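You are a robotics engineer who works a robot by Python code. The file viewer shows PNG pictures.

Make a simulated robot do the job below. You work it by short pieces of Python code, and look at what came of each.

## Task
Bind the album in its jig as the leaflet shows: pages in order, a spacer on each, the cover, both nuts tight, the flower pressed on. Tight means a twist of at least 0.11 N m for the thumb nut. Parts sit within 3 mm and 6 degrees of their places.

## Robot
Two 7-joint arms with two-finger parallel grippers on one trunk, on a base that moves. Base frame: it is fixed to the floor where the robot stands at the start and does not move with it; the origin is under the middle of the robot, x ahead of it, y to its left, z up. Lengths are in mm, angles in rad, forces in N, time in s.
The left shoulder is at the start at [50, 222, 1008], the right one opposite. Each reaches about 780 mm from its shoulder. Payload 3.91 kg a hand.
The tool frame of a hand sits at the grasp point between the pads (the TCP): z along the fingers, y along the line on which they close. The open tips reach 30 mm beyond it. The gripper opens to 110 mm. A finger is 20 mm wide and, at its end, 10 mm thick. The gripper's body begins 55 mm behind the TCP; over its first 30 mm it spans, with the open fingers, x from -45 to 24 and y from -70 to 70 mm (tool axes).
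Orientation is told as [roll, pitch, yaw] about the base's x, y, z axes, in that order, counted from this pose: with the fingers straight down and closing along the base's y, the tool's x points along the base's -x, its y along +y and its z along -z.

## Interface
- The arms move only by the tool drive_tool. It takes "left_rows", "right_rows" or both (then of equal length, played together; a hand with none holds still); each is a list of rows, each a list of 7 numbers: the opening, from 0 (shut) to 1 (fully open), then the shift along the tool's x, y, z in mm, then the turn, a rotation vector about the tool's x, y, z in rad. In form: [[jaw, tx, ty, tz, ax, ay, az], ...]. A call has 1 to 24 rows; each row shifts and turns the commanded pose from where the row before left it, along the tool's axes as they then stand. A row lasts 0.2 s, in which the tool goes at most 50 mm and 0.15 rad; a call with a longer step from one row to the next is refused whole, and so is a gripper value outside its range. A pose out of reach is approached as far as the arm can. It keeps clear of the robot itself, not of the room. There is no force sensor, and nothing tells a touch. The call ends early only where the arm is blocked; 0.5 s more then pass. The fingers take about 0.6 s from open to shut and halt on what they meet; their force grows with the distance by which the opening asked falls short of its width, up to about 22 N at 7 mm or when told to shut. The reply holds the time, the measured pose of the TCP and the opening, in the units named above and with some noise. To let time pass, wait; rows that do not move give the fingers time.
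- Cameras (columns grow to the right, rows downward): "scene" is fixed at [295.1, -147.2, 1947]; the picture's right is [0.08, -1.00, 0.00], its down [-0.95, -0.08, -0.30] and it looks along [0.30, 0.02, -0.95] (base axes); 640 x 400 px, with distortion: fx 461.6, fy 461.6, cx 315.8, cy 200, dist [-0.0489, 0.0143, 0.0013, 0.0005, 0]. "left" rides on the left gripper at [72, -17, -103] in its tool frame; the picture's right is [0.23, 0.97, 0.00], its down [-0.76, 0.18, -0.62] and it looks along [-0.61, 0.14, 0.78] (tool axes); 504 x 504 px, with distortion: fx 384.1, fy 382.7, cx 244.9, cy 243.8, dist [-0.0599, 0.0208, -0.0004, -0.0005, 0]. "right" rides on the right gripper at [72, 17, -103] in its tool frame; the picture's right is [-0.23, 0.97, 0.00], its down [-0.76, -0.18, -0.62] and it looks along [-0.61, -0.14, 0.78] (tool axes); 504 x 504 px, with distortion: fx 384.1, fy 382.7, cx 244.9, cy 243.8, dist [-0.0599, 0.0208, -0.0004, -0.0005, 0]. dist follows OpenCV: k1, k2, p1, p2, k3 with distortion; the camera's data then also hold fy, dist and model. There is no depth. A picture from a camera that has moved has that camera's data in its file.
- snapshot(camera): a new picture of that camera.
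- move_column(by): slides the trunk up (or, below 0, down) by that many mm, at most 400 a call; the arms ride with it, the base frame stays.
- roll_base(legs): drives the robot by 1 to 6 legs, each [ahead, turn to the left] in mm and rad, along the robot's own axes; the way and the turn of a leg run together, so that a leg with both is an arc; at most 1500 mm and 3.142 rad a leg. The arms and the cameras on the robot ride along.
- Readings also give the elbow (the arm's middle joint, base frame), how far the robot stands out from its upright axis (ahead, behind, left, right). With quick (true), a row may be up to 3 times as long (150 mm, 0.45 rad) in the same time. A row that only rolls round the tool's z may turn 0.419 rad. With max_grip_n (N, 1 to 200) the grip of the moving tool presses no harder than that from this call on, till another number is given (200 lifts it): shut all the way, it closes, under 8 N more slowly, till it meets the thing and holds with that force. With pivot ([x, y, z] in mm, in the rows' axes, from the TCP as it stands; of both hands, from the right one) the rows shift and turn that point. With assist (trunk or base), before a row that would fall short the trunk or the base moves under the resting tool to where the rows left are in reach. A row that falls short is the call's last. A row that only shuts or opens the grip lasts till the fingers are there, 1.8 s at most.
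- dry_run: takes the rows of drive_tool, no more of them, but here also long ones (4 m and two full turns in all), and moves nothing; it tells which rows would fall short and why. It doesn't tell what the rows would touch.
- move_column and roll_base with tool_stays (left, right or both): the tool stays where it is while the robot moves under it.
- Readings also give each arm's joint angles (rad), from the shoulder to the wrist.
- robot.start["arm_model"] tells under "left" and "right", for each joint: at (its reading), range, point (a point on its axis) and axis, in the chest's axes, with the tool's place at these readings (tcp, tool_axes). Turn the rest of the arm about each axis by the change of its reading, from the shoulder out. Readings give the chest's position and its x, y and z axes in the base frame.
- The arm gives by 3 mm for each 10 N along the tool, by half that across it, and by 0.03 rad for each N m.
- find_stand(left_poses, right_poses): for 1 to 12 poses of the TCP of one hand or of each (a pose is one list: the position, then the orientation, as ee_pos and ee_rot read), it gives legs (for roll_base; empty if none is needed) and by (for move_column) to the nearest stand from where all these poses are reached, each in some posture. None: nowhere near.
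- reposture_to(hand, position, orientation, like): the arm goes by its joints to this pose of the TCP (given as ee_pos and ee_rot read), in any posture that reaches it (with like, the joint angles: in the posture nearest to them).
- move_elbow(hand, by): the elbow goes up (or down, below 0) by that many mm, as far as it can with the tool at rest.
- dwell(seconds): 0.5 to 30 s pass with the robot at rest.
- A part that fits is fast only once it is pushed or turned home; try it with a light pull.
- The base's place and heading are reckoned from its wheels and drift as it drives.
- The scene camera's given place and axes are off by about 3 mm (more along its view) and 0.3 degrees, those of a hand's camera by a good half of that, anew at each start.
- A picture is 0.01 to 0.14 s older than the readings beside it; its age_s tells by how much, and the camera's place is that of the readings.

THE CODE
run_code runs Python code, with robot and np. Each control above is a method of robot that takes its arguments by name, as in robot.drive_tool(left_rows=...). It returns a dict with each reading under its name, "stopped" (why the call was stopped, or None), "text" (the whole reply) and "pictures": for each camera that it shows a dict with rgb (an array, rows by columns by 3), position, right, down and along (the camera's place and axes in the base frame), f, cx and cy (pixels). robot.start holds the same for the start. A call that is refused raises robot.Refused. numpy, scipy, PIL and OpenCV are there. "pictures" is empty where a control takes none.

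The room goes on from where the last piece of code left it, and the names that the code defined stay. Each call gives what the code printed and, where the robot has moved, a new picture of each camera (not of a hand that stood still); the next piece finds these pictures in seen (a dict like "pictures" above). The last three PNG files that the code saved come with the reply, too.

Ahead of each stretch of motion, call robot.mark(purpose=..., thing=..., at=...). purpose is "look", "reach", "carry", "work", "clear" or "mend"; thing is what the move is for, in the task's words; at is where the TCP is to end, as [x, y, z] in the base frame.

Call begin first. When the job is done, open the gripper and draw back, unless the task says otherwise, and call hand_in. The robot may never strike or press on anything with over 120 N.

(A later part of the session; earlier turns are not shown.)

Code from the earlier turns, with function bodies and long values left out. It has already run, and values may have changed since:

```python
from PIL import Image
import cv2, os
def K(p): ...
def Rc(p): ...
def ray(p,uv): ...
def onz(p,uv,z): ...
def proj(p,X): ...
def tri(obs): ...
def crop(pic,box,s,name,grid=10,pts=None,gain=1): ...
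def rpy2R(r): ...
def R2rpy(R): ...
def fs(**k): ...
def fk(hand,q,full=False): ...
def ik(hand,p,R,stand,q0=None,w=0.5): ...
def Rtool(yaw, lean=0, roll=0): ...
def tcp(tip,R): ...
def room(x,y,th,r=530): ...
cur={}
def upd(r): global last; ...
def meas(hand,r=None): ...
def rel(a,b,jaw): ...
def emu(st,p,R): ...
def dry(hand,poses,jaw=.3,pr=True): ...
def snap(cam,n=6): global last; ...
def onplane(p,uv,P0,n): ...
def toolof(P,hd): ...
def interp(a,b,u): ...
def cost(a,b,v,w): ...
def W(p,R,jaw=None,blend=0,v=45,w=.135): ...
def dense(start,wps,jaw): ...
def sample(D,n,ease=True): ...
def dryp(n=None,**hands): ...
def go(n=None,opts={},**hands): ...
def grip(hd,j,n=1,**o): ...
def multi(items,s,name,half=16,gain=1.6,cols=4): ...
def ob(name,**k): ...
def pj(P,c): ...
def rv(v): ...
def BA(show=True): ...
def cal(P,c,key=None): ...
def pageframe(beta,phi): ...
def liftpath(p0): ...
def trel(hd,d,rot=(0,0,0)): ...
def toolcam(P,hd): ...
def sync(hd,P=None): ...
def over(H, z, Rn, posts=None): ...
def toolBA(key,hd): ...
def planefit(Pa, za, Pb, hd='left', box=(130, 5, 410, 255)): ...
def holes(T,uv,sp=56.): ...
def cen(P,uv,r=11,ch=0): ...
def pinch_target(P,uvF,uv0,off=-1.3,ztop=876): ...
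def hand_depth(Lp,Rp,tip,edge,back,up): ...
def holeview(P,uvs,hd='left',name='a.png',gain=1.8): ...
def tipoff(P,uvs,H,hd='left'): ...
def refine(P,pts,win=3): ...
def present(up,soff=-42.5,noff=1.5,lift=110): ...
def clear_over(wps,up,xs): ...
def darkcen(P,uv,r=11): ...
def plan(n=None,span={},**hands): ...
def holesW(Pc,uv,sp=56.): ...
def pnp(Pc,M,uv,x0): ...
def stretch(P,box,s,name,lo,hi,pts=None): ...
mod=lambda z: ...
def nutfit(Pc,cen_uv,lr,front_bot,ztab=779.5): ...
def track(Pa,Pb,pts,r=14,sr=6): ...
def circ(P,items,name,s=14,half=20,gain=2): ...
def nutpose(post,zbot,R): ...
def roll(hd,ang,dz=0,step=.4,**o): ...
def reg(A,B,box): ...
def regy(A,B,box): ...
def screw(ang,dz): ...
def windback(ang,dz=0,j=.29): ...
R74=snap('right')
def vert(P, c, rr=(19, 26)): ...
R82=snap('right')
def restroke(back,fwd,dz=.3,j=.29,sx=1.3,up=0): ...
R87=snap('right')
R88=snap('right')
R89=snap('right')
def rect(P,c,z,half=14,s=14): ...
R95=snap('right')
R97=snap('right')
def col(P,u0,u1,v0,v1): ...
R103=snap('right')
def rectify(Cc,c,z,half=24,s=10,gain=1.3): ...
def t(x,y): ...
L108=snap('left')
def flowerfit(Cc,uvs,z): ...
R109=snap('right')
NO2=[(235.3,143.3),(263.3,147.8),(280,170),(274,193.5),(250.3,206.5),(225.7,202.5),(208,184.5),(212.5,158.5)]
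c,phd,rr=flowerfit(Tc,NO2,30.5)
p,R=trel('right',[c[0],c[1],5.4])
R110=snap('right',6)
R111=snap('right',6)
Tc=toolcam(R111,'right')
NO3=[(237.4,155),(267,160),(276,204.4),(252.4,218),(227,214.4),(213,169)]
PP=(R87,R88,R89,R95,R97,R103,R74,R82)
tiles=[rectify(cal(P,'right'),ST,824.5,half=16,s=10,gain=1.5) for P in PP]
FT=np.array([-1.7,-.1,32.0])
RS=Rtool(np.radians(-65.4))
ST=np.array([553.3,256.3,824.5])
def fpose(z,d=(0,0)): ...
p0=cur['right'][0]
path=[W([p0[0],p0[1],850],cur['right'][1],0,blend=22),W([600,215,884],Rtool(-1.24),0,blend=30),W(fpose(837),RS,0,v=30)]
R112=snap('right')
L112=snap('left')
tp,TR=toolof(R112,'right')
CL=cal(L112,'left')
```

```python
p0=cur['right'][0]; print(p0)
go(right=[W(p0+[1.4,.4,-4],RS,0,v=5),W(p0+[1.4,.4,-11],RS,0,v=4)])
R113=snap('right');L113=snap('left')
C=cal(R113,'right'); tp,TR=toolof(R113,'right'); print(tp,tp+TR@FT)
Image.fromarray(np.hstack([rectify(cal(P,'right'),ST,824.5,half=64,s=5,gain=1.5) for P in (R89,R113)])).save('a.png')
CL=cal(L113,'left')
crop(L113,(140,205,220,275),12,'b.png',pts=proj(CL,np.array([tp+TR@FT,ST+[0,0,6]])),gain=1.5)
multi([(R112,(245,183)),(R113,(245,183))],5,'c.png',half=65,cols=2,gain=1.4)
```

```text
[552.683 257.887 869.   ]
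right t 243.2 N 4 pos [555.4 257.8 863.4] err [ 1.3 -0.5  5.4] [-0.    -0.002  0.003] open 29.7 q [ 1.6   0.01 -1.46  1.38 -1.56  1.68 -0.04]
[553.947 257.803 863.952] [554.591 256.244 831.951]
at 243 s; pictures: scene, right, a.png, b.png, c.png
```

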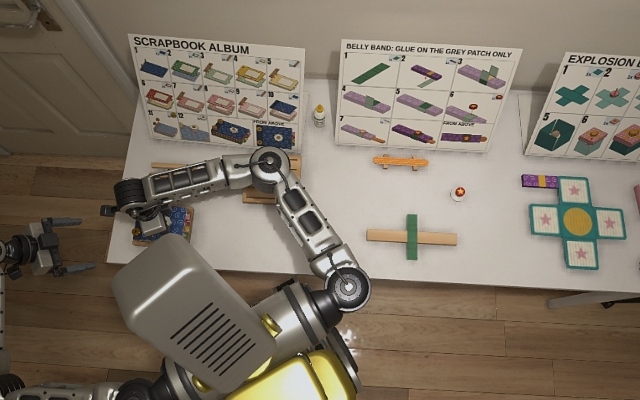

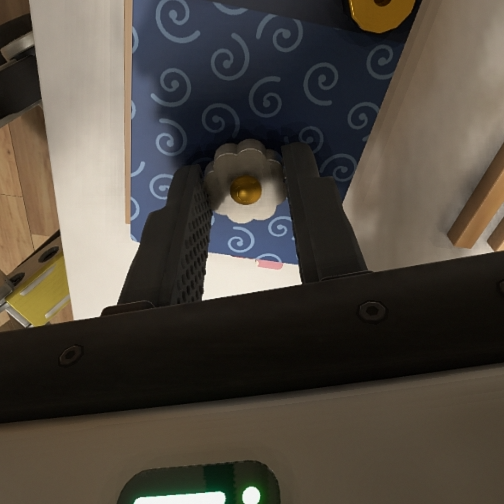

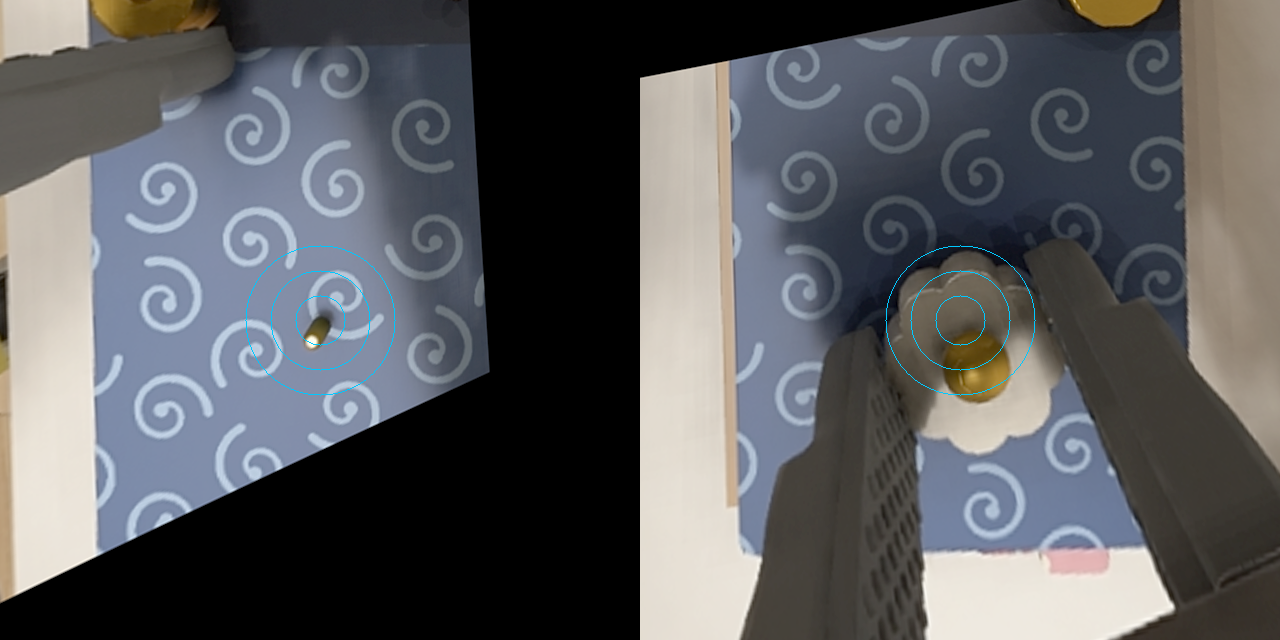

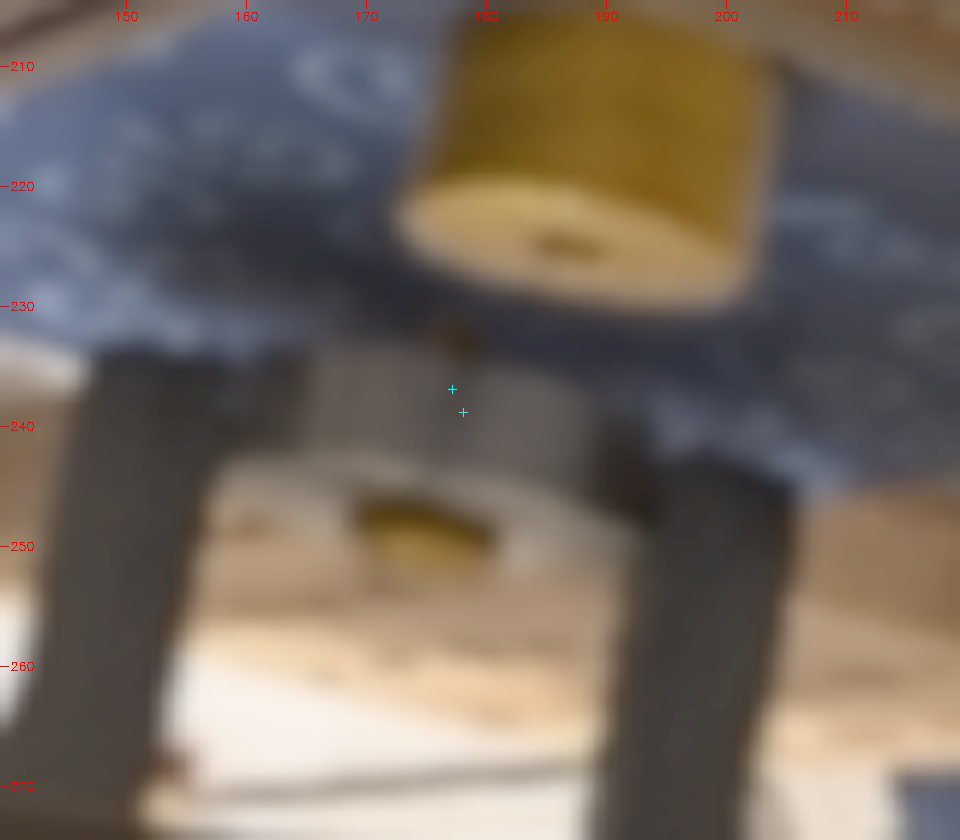

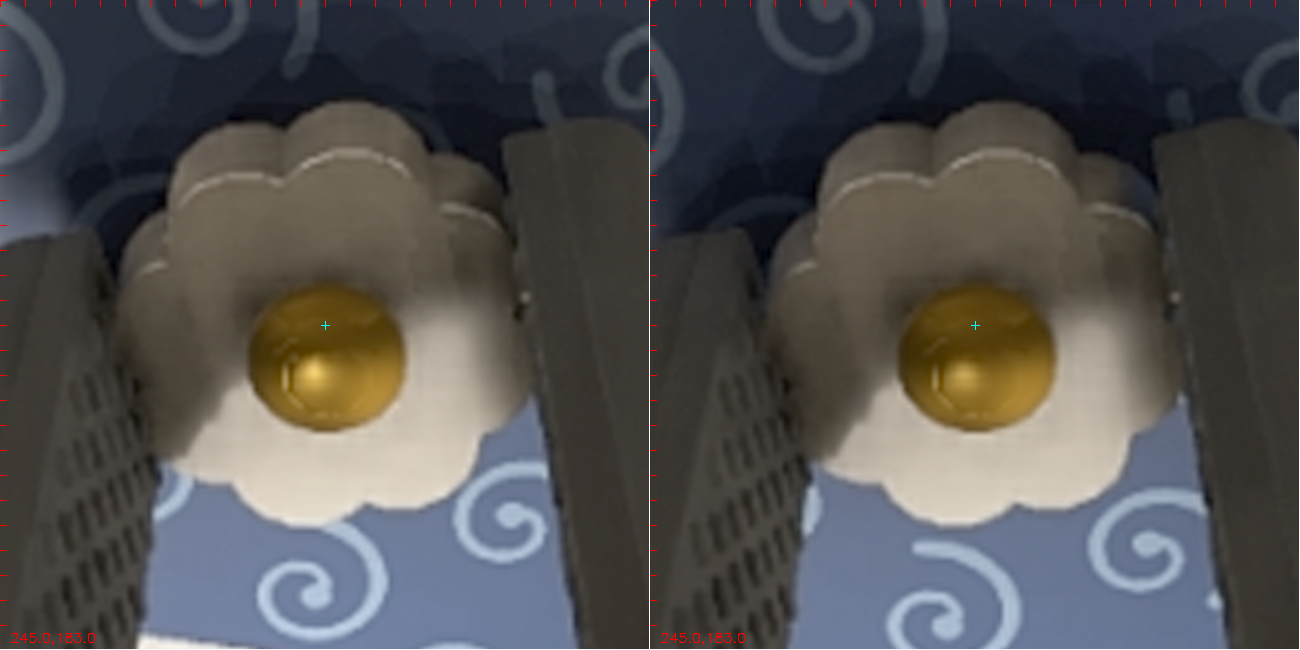

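```python
SW={'A':(342,70),'B':(252,133),'C':(424,126),'D':(338,189),'E':(168,189),'F':(249,239),'G':(436,242),'H':(165,297),'I':(337,298),'J':(254,350),'K':(436,354),'L':(161,411),'M':(349,407),'N':(257,464)}
def rect0(Cc,c,z,half,s):
    g=(np.arange(2*half*s)/s-half)
    X,Y=np.meshgrid(c[0]+g,c[1]-g); uv=proj(Cc,np.stack([X.ravel(),Y.ravel(),np.full(X.size,z)],1))
    uv=np.array(uv).reshape(X.shape+(2,)).astype(np.float32)
    return cv2.remap(Cc['rgb'].astype(np.float32).mean(2),uv[...,0],uv[...,1],cv2.INTER_CUBIC)
def hp(a): 
    a=np.log(np.maximum(a,3)); return cv2.GaussianBlur(a,(0,0),1.2)-cv2.GaussianBlur(a,(0,0),10)
REF=hp(rect0(cal(R89,'right'),ST,824.5,64,5))
def match(Cc,z=824.5,keys='ABCDEFH',r=26,sr=22,ref=None):
    im=hp(rect0(Cc,ST,z,64,5)); out={}
    for k in keys:
        x,y=SW[k]; t=(REF if ref is None else ref)[y-r:y+r,x-r:x+r]; w_=im[y-r-sr:y+r+sr,x-r-sr:x+r+sr]
        m=cv2.matchTemplate(w_,t,cv2.TM_CCOEFF_NORMED); j,i=np.unravel_index(m.argmax(),m.shape)
        if 0<i<2*sr and 0<j<2*sr:
            dx=(m[j,i-1]-m[j,i+1])/2/(m[j,i-1]-2*m[j,i]+m[j,i+1]); dy=(m[j-1,i]-m[j+1,i])/2/(m[j-1,i]-2*m[j,i]+m[j+1,i])
            out[k]=(i+dx-sr,j+dy-sr,m.max())
    return out
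def studin(P,keys='ABCDEFH',z=824.5,pr=False):
    o=match(cal(P,'right'),z,keys); o={k:v for k,v in o.items() if v[2]>.7}
    A=np.array([[*SW[k],1] for k in o],float); B=np.array([v[:2] for v in o.values()])
    M=np.linalg.lstsq(A,B,rcond=None)[0]; s0=np.array([322,324.5,1]); q=s0[:2]+s0@M
    if pr: print({k:np.round(v,1) for k,v in o.items()},M[:2].round(4),(A@M-B).std())
    return np.array([ST[0]+q[0]/5-64,ST[1]-(q[1]/5-64)])
for P in (R112,R113):
    tp,TR=toolof(P,'right'); s=studin(P,pr=True); print(s,(tp+TR@FT)[:2]-s)
# flower outline, straightened in the tool frame
Tc=toolcam(R113,'right')
Image.fromarray(np.hstack([rectify(Tc,(FT[0],FT[1]),z,half=20,s=16,gain=1.8) for z in (25,32.5)])).save('a.png')
multi([(L112,(175,243)),(L113,(175,243))],16,'b.png',half=21,cols=2,gain=1.8)
```

```text
{'A': array([-3.5, -9.4,  0.9]), 'B': array([-3.8, -9. ,  1. ]), 'C': array([-2.6, -9.2,  1. ]), 'D': array([-3.1, -8.6,  1. ]), 'E': array([-3.9, -8.7,  1. ]), 'F': array([-3.4, -8.5,  1. ]), 'H': array([-3.4, -8.3,  0.9])} [[ 0.006 -0.   ]
 [ 0.004  0.005]] 0.08065979937292479
[553.201 257.016] [-1.163 -0.326]
{'A': array([ -1.3, -11. ,   0.9]), 'B': array([ -0.4, -11.2,   1. ]), 'C': array([ -1.2, -11.4,   1. ]), 'D': array([ -0.6, -11.6,   1. ]), 'E': array([  0.3, -11.3,   1. ]), 'F': array([  0.1, -11.7,   1. ]), 'H': array([  1.1, -11.9,   0.9])} [[-0.005 -0.002]
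 [ 0.006 -0.005]] 0.07257164923180545
[553.775 257.851] [ 0.816 -1.607]
at 243 s; pictures: a.png, b.png
```

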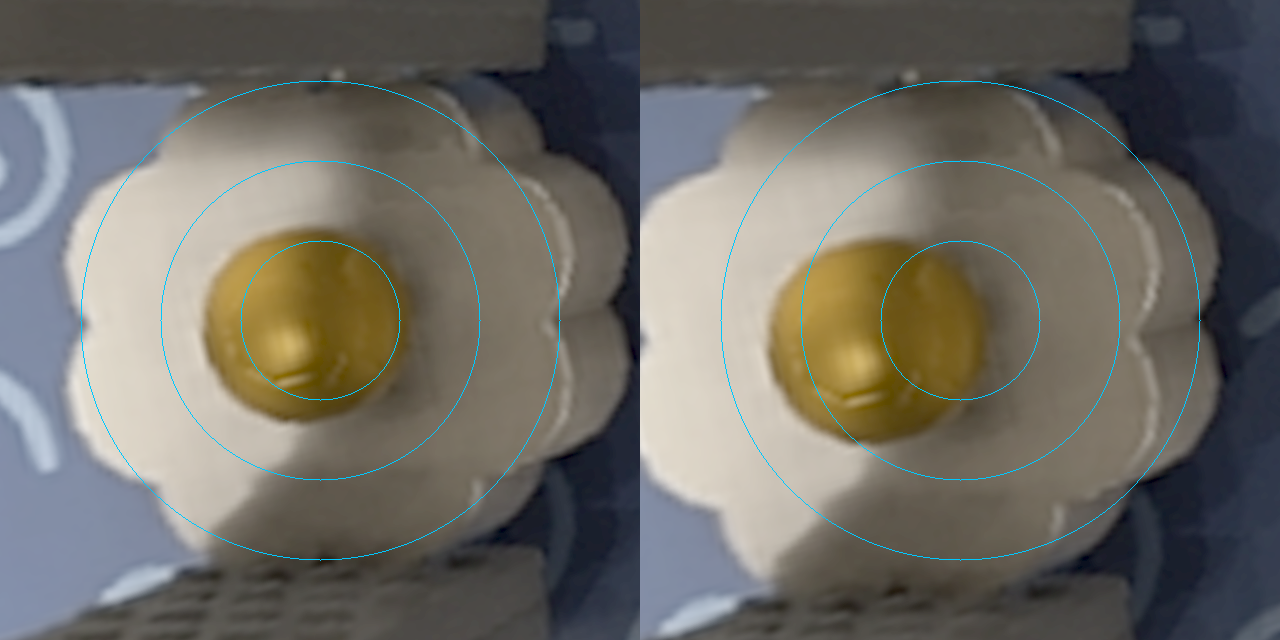

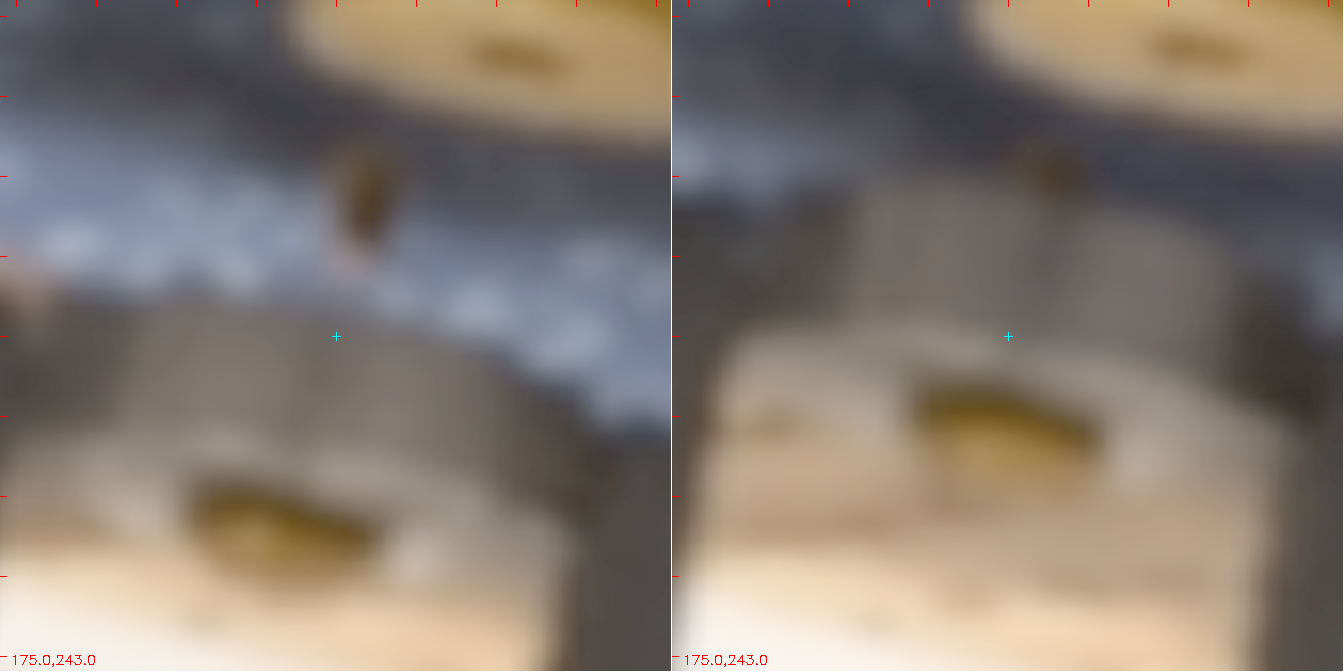

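```python
robot.mark(purpose='work',thing='flower',at=[553.5,259.5,856])
p0=cur['right'][0]
go(right=[W(p0+[0,.3,3.5],RS,0,v=4),W(p0+[-.7,1.6,4.5],RS,0,v=4)])
def fstate(tag):
    R_=snap('right');L_=snap('left'); tp,TR=toolof(R_,'right'); s=studin(R_,pr=False)
    o=match(cal(R_,'right')); A=np.array([[*SW[k],1] for k in o],float); M=np.linalg.lstsq(A,np.array([v[:2] for v in o.values()]),rcond=None)[0]
    sc=(M[0,0]+M[1,1])/2; Cc=cal(R_,'right'); cp=Cc['position']; X=cp+(np.r_[s,824.5]-cp)/(1+sc)
    print(tag,'tcp',tp.round(1),'scale',round(sc,4),'flower-stud',(tp+TR@FT-X).round(2))
    return R_,L_
R114,L114=fstate(114)
multi([(L113,(175,243)),(L114,(175,243))],16,'b.png',half=21,cols=2,gain=1.8)
```

```text
right t 243.9 N 2 pos [555.4 258.3 863.7] err [ 2.  -1.6  1.2] [-0.004 -0.001  0.003] open 29.7 q [ 1.6   0.   -1.46  1.37 -1.56  1.69 -0.04]
114 tcp [554.7 258.3 864.3] scale -0.0043 flower-stud [ 0.73 -0.87  8.4 ]
at 244 s; pictures: scene, b.png
```

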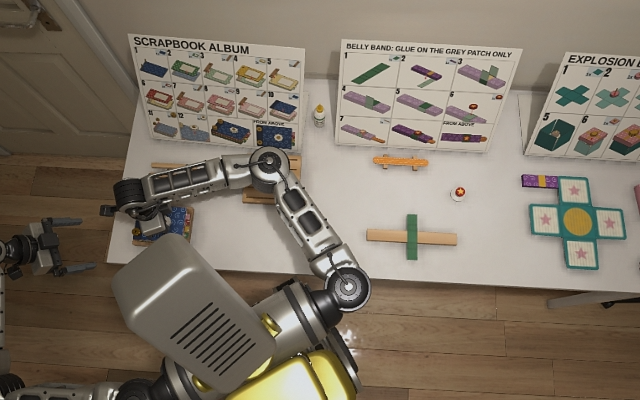

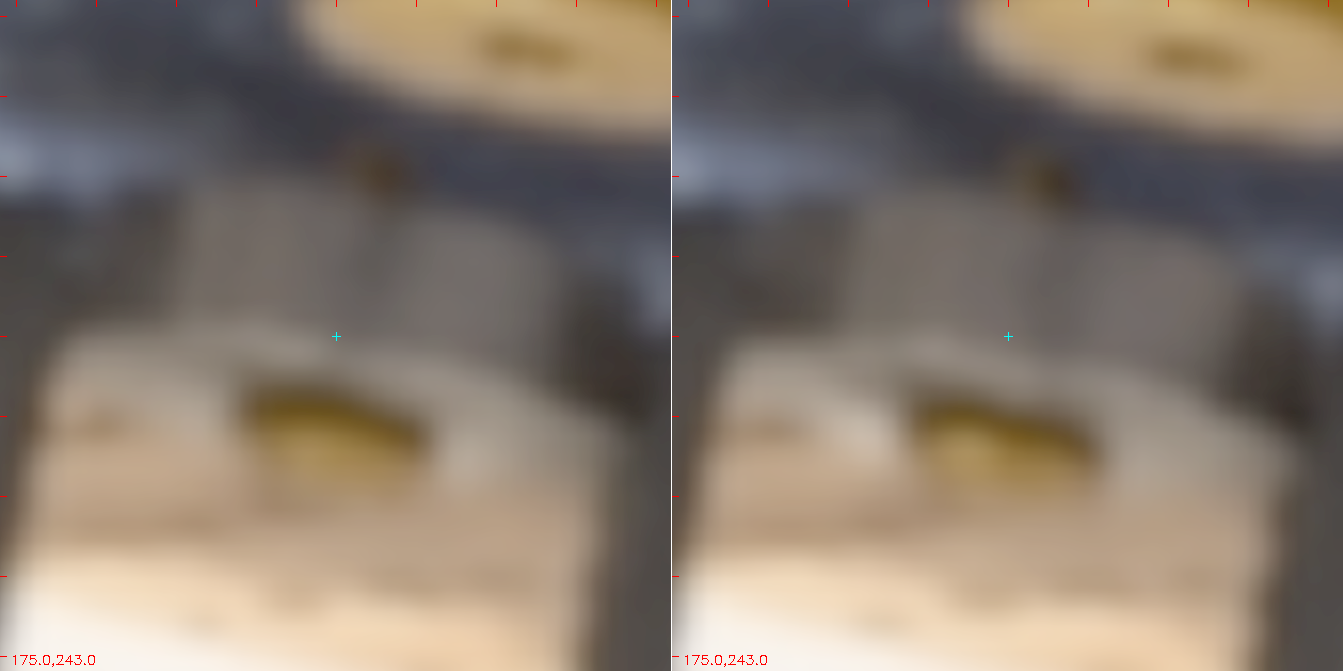

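```python
FT=np.array([-1.85,-.15,33.0])
def fstate(tag,hexp=None):
    R_=snap('right');L_=snap('left'); tp,TR=toolof(R_,'right'); s=studin(R_,pr=False)
    o=match(cal(R_,'right')); A=np.array([[*SW[k],1] for k in o],float); M=np.linalg.lstsq(A,np.array([v[:2] for v in o.values()]),rcond=None)[0]
    sc=(M[0,0]+M[1,1])/2; Cc=cal(R_,'right'); cp=Cc['position']; X=cp+(np.r_[s,824.5]-cp)/(1+sc)*(1-.9/150)
    print(tag,'tcp',tp.round(1),'scale',round(sc,4),'flower-stud foot',(tp+TR@FT-X).round(2))
    return R_,L_
_=fstate('before')
p0=cur['right'][0]
go(right=[W(p0+[-1.1,1.7,0],RS,0,v=4)])
R115,L115=fstate(115)
multi([(L114,(175,243)),(L115,(175,243))],16,'b.png',half=21,cols=2,gain=1.8)
```

```text
before tcp [554.7 258.3 864.3] scale -0.0043 flower-stud foot [ 0.84 -1.47  6.55]
right t 244.3 N 1 pos [553.5 259.8 863.3] err [ 1.2 -1.8  0.8] [-0.004 -0.001  0.003] open 29.7 q [ 1.6  -0.   -1.46  1.36 -1.56  1.69 -0.04]
115 tcp [552.7 259.9 864.7] scale 0.0008 flower-stud foot [-0.21  0.57  6.27]
at 244 s; pictures: scene, b.png
```

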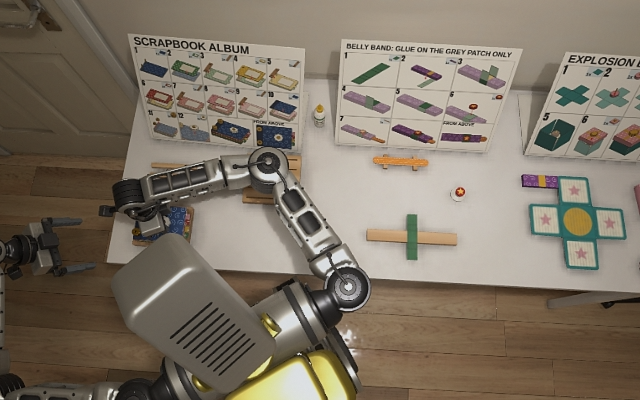

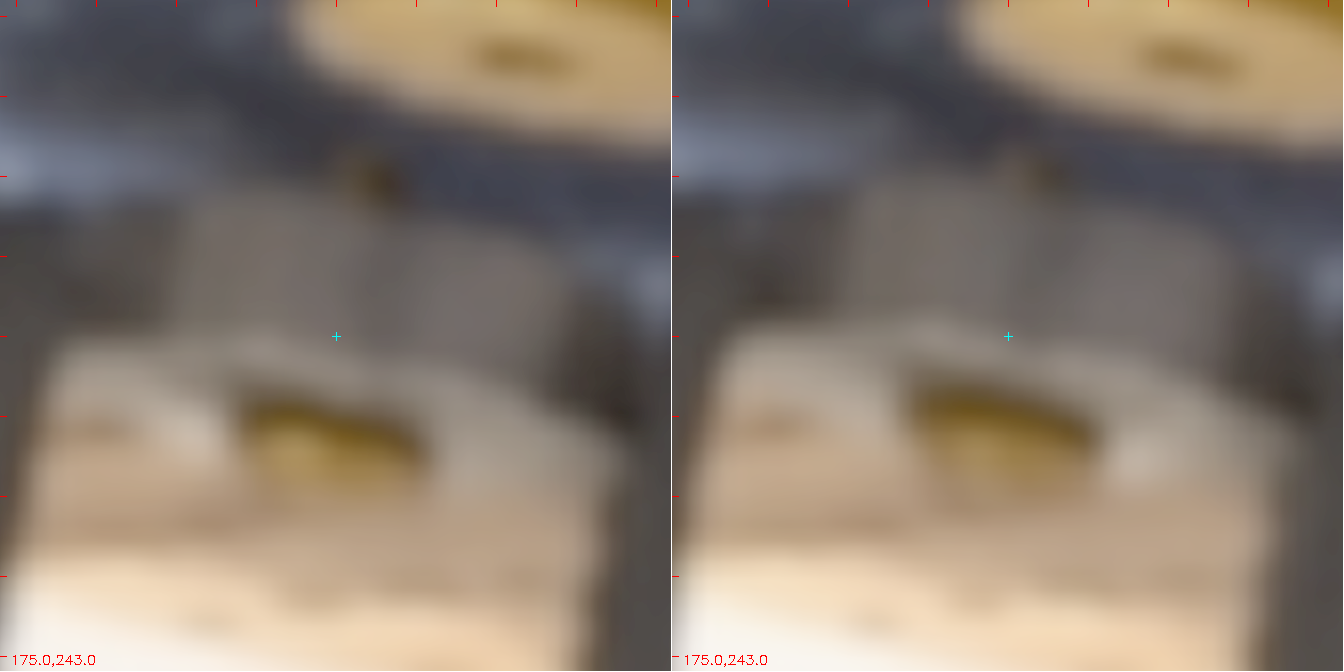

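```python
p0=cur['right'][0]
go(right=[W(p0+[0,0,-4.5],RS,0,v=2.3)])
R116,L116=fstate(116)
multi([(L115,(175,243)),(L116,(175,243))],16,'b.png',half=21,cols=2,gain=1.8)
```

```text
right t 244.9 N 2 pos [554.  260.1 860.2] err [ 1.7 -1.5  2.2] [-0.005  0.001  0.006] open 29.7 q [ 1.6  -0.   -1.47  1.36 -1.57  1.68 -0.04]
116 tcp [553.5 260.1 859. ] scale -0.0085 flower-stud foot [-0.22  0.21  1.83]
at 245 s; pictures: scene, right, b.png
```

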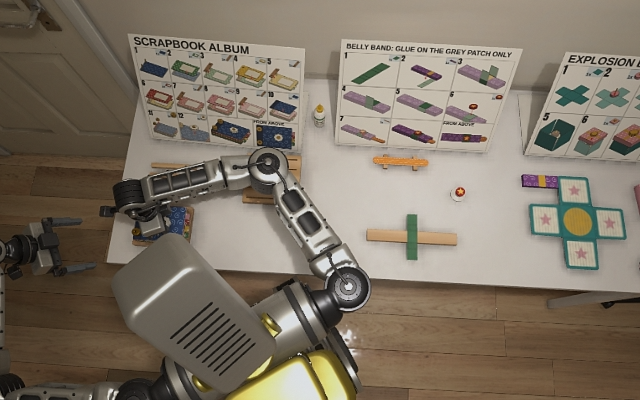

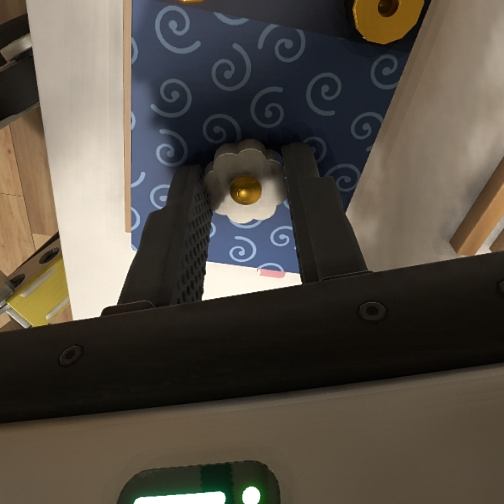

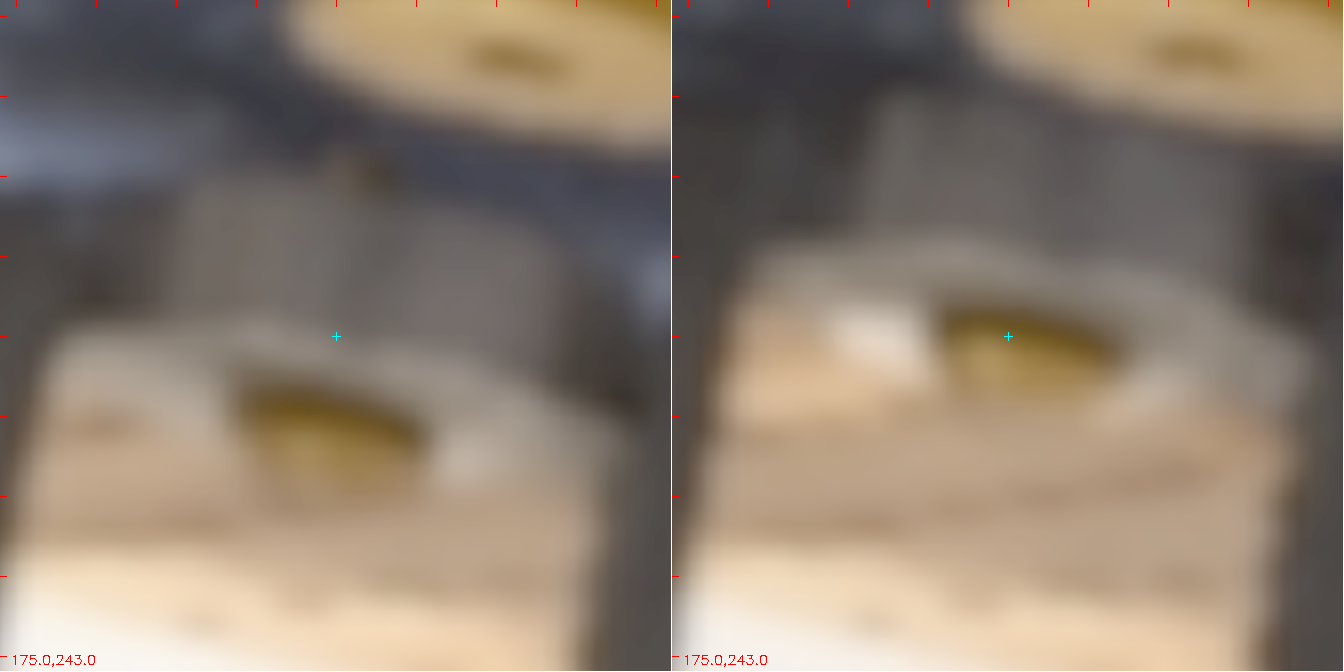

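```python
p0=cur['right'][0]
go(right=[W(p0+[.4,-.4,-7.5],RS,0,v=2.6)])
R117,L117=fstate(117)
multi([(L116,(175,240)),(L117,(175,240))],16,'b.png',half=21,cols=2,gain=1.8)
multi([(R116,(245,183)),(R117,(245,183))],5,'c.png',half=65,cols=2,gain=1.4)
ims=[cv2.resize(P['rgb'][120:260,100:300],None,fx=3.3,fy=3.3,interpolation=cv2.INTER_CUBIC)[::-1,::-1] for P in (L112,L117)]
im=np.hstack(ims); Image.fromarray((255*(im/255.)**(1/1.6)).astype(np.uint8)).save('a.png')
```

```text
right t 245.8 N 4 pos [553.5 259.3 856.7] err [ 0.8 -1.9  6.2] [-0.005 -0.002  0.005] open 29.7 q [ 1.59 -0.   -1.47  1.36 -1.57  1.68 -0.04]
117 tcp [553.3 259.5 859.2] scale 0.0026 flower-stud foot [-0.2  -0.48  0.59]
at 246 s; pictures: scene, b.png, c.png, a.png
```

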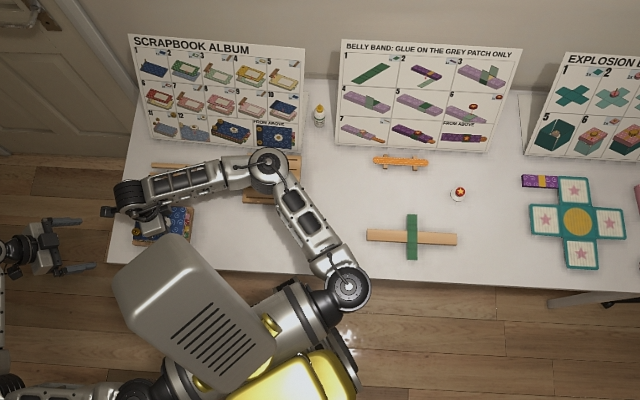

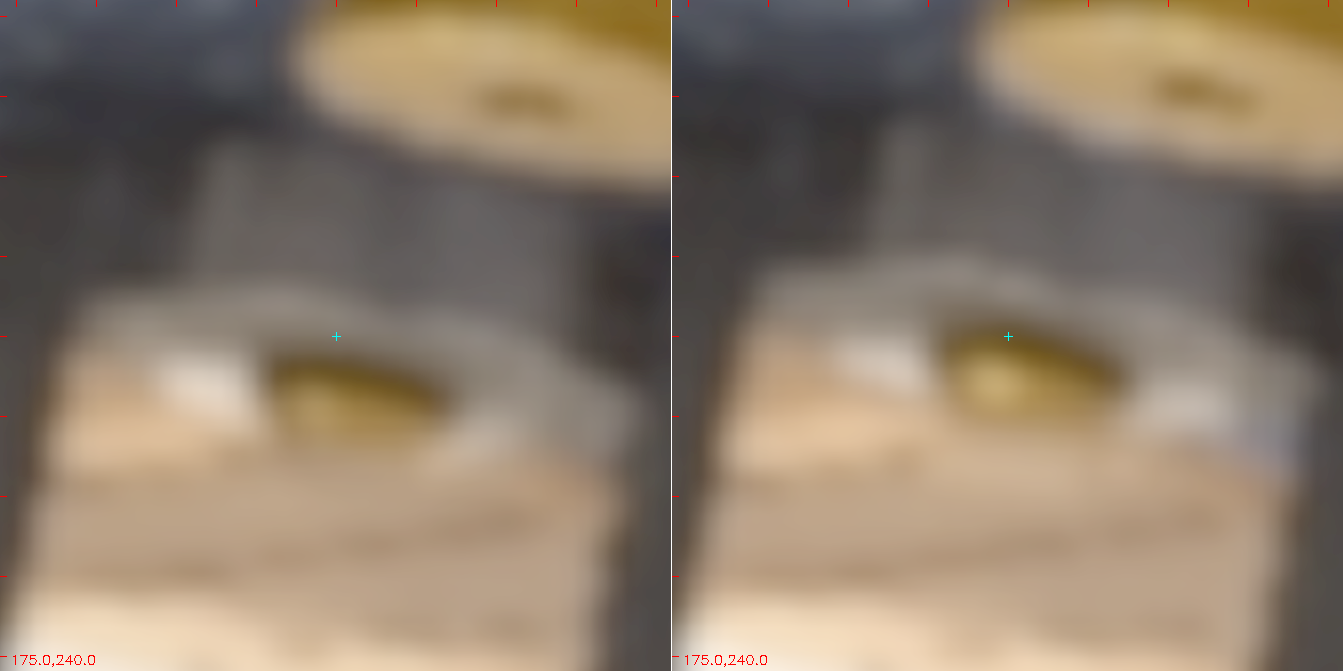

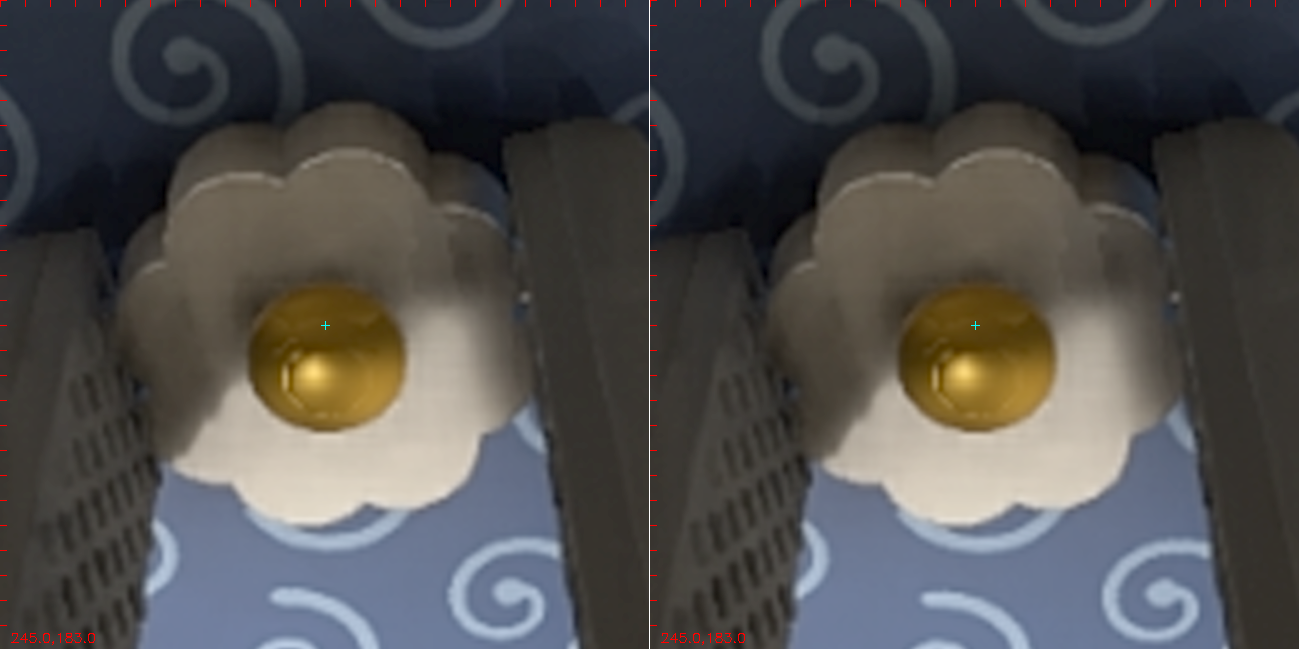

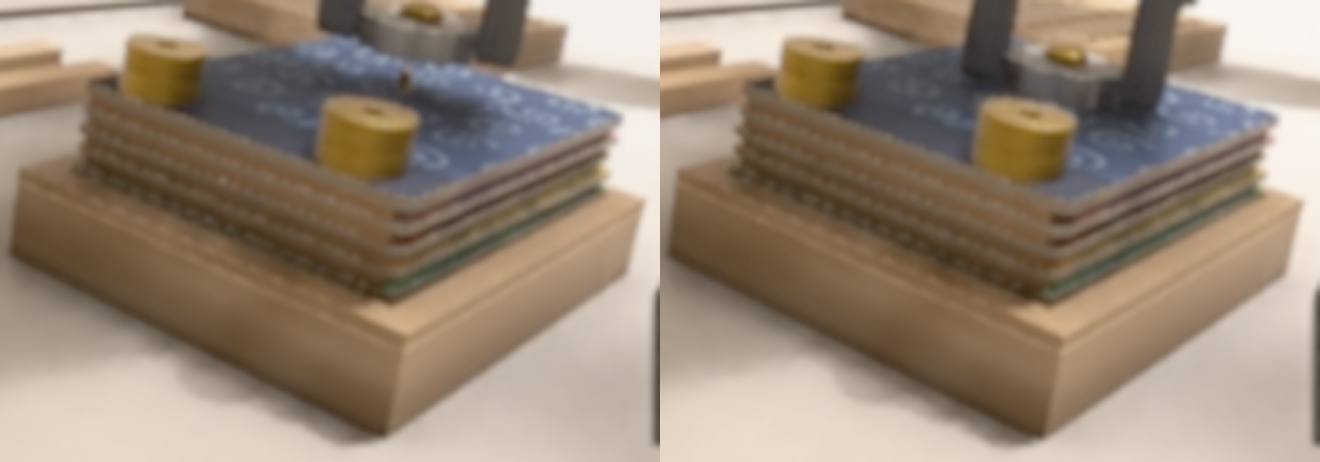

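```python
p0=cur['right'][0]
go(right=[W(p0+[.2,0,-4.5],RS,0,v=2.3)])
R118,L118=fstate(118)
B3=dict(dome=(166,236,188,249),n1=(172,216,202,230),edge=(105,212,135,224),leftp=(120,192,150,208),jig=(165,120,205,160),bg=(278,250,300,262))
for nm,box in B3.items(): print(nm,[regy(L116,B,box) for B in (L117,L118)])
multi([(L117,(175,240)),(L118,(175,240))],16,'b.png',half=21,cols=2,gain=1.8)
multi([(R117,(245,183)),(R118,(245,183))],5,'c.png',half=65,cols=2,gain=1.4)
```

```text
right t 246.4 N 2 pos [553.5 259.3 856.5] err [ 0.6 -1.9 10.5] [-0.003 -0.001  0.005] open 29.7 q [ 1.59 -0.   -1.47  1.36 -1.57  1.68 -0.04]
118 tcp [553.2 259.3 858.2] scale -0.0047 flower-stud foot [-0.21 -0.46  0.51]
dome ['-1.7(0.85)', '-1.9(0.79)']
n1 ['-0.5(0.98)', '-0.8(0.96)']
edge ['-0.2(0.92)', '-0.3(0.84)']
leftp ['-0.1(0.97)', '0.0(0.98)']
jig ['-0.3(0.98)', '-0.3(0.94)']
bg ['-0.1(1.00)', '-0.2(1.00)']
at 246 s; pictures: scene, b.png, c.png
```

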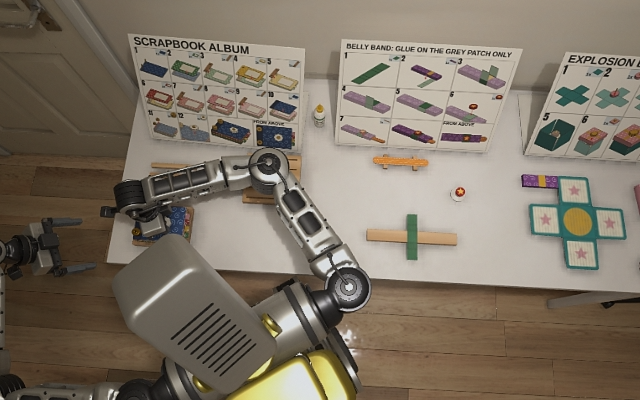

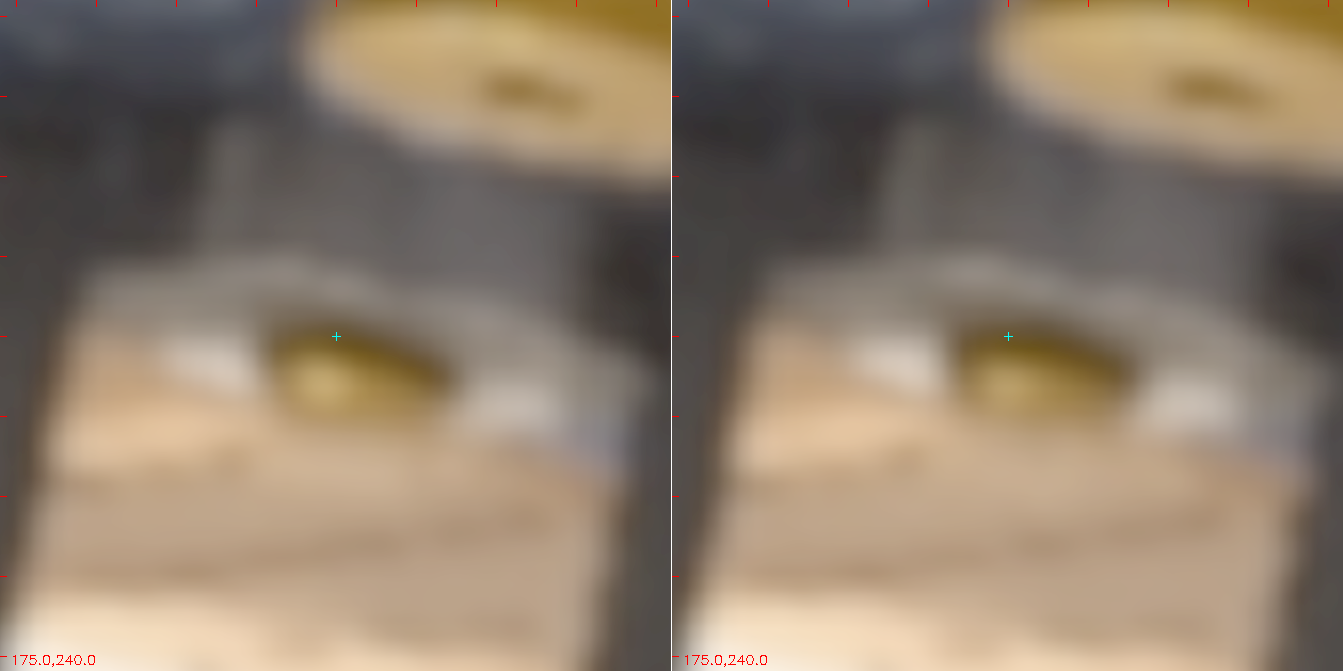

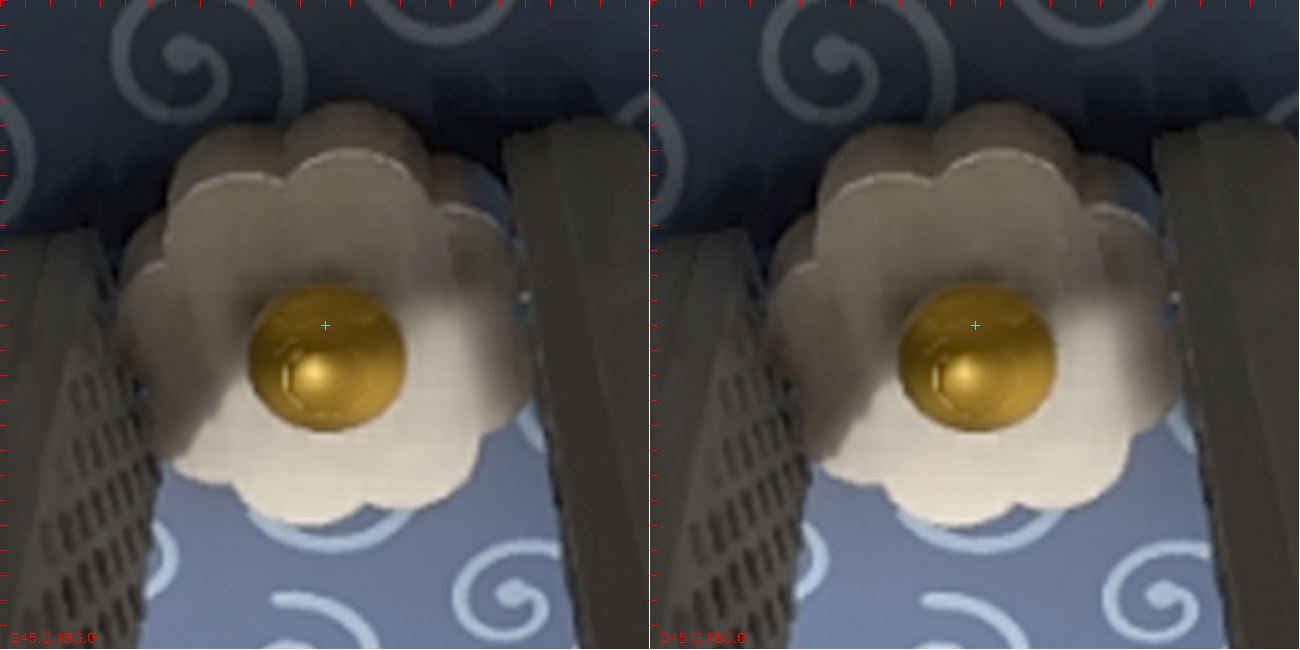

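```python
p0=cur['right'][0]
go(right=[W([p0[0]+.3,p0[1]-.8,858.2],RS,0,v=4.5)])
R119,L119=fstate(119)
for nm,box in B3.items(): print(nm,[regy(L116,B,box) for B in (L118,L119)])
multi([(L118,(175,240)),(L119,(175,240))],16,'b.png',half=21,cols=2,gain=1.8)
multi([(R118,(245,183)),(R119,(245,183))],5,'c.png',half=65,cols=2,gain=1.4)
```

```text
right t 247.5 N 4 pos [554.  259.3 856.9] err [ 0.8 -1.1 -1.3] [-0.004 -0.001  0.006] open 29.7 q [ 1.59  0.   -1.47  1.37 -1.57  1.68 -0.04]
119 tcp [553.3 259.6 859. ] scale 0.0015 flower-stud foot [-0.19 -0.43  0.54]
dome ['-1.9(0.79)', '-0.9(0.94)']
n1 ['-0.8(0.96)', '0.3(0.99)']
edge ['-0.3(0.84)', '0.6(0.91)']
leftp ['0.0(0.98)', '0.7(0.94)']
jig ['-0.3(0.94)', '0.1(0.99)']
bg ['-0.2(1.00)', '0.0(1.00)']
at 247 s; pictures: scene, b.png, c.png
```

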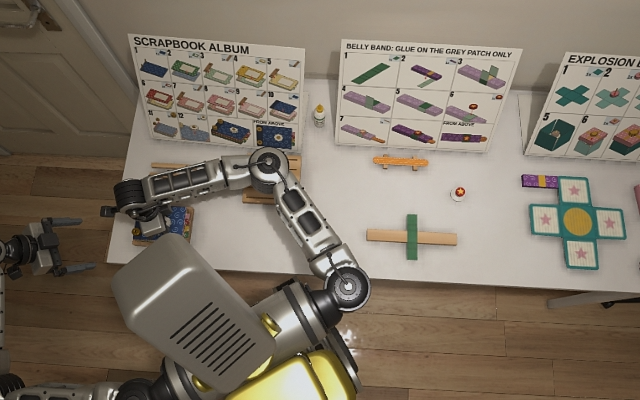

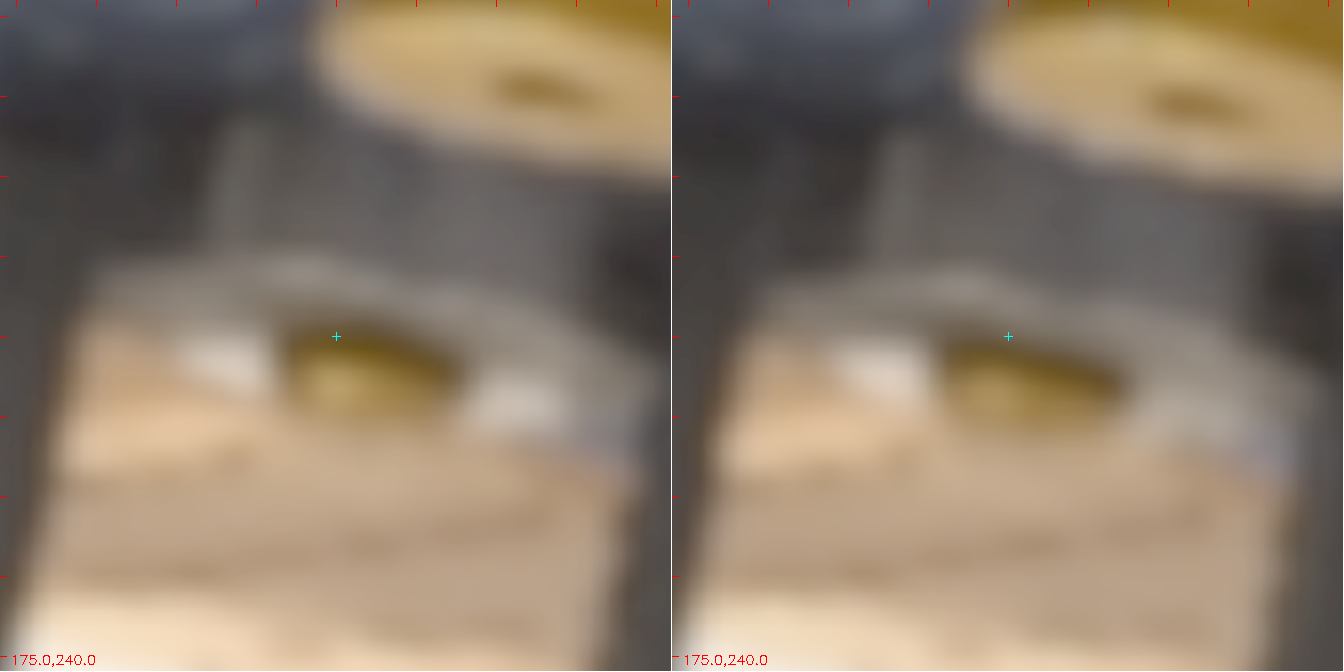

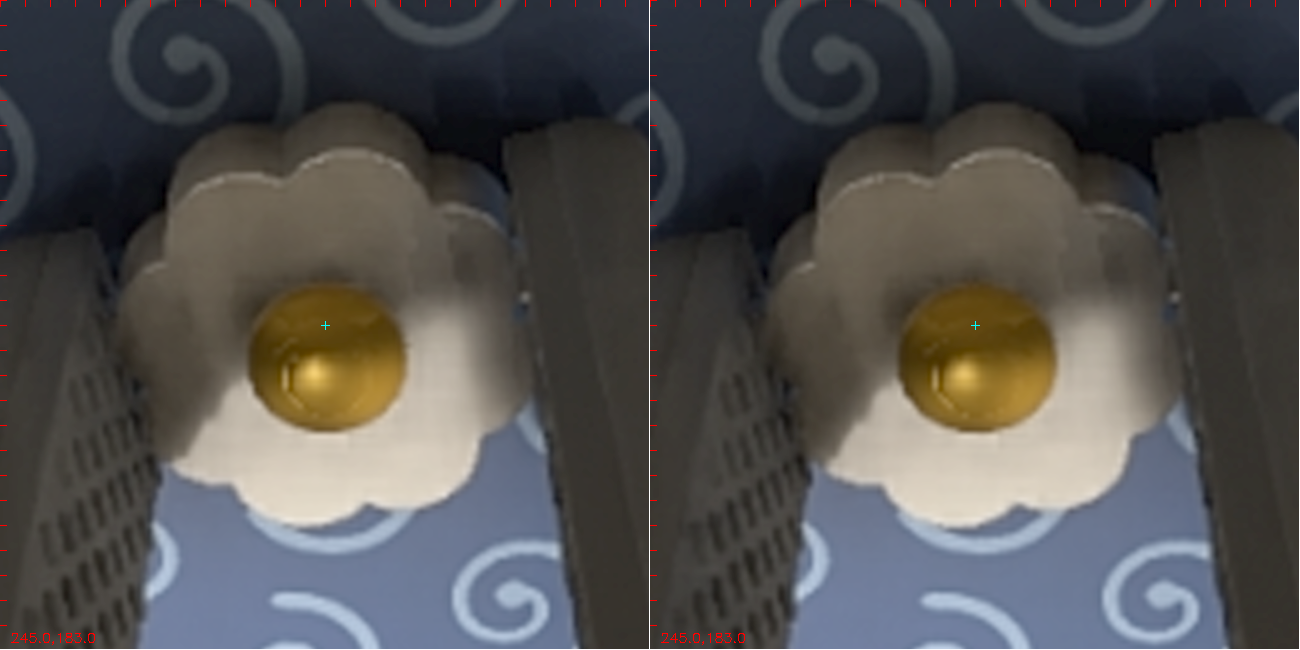

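```python
p0=cur['right'][0]
go(right=[W(p0+[0,0,1.5],RS,0,v=3)])
R120,L120=fstate(120)
for nm,box in B3.items(): print(nm,[regy(L116,B,box) for B in (L119,L120)])
multi([(R119,(245,183)),(R120,(245,183))],5,'c.png',half=65,cols=2,gain=1.4)
ims=[cv2.resize(P['rgb'][120:260,100:300],None,fx=3.3,fy=3.3,interpolation=cv2.INTER_CUBIC)[::-1,::-1] for P in (L119,L120)]
im=np.hstack(ims); Image.fromarray((255*(im/255.)**(1/1.6)).astype(np.uint8)).save('a.png')
```

```text
right t 247.8 N 1 pos [554.6 258.8 859.1] err [ 1.4 -1.6 -0.6] [-0.004  0.     0.006] open 29.7 q [ 1.6   0.   -1.47  1.37 -1.56  1.68 -0.04]
120 tcp [554.  258.6 858.3] scale -0.0041 flower-stud foot [-0.18 -0.42  0.54]
dome ['-0.9(0.94)', '0.0(0.97)']
n1 ['0.3(0.99)', '1.4(0.97)']
edge ['0.6(0.91)', '1.7(0.96)']
leftp ['0.7(0.94)', '1.7(0.90)']
jig ['0.1(0.99)', '-0.2(0.99)']
bg ['0.0(1.00)', '-0.1(1.00)']
at 248 s; pictures: scene, c.png, a.png
```

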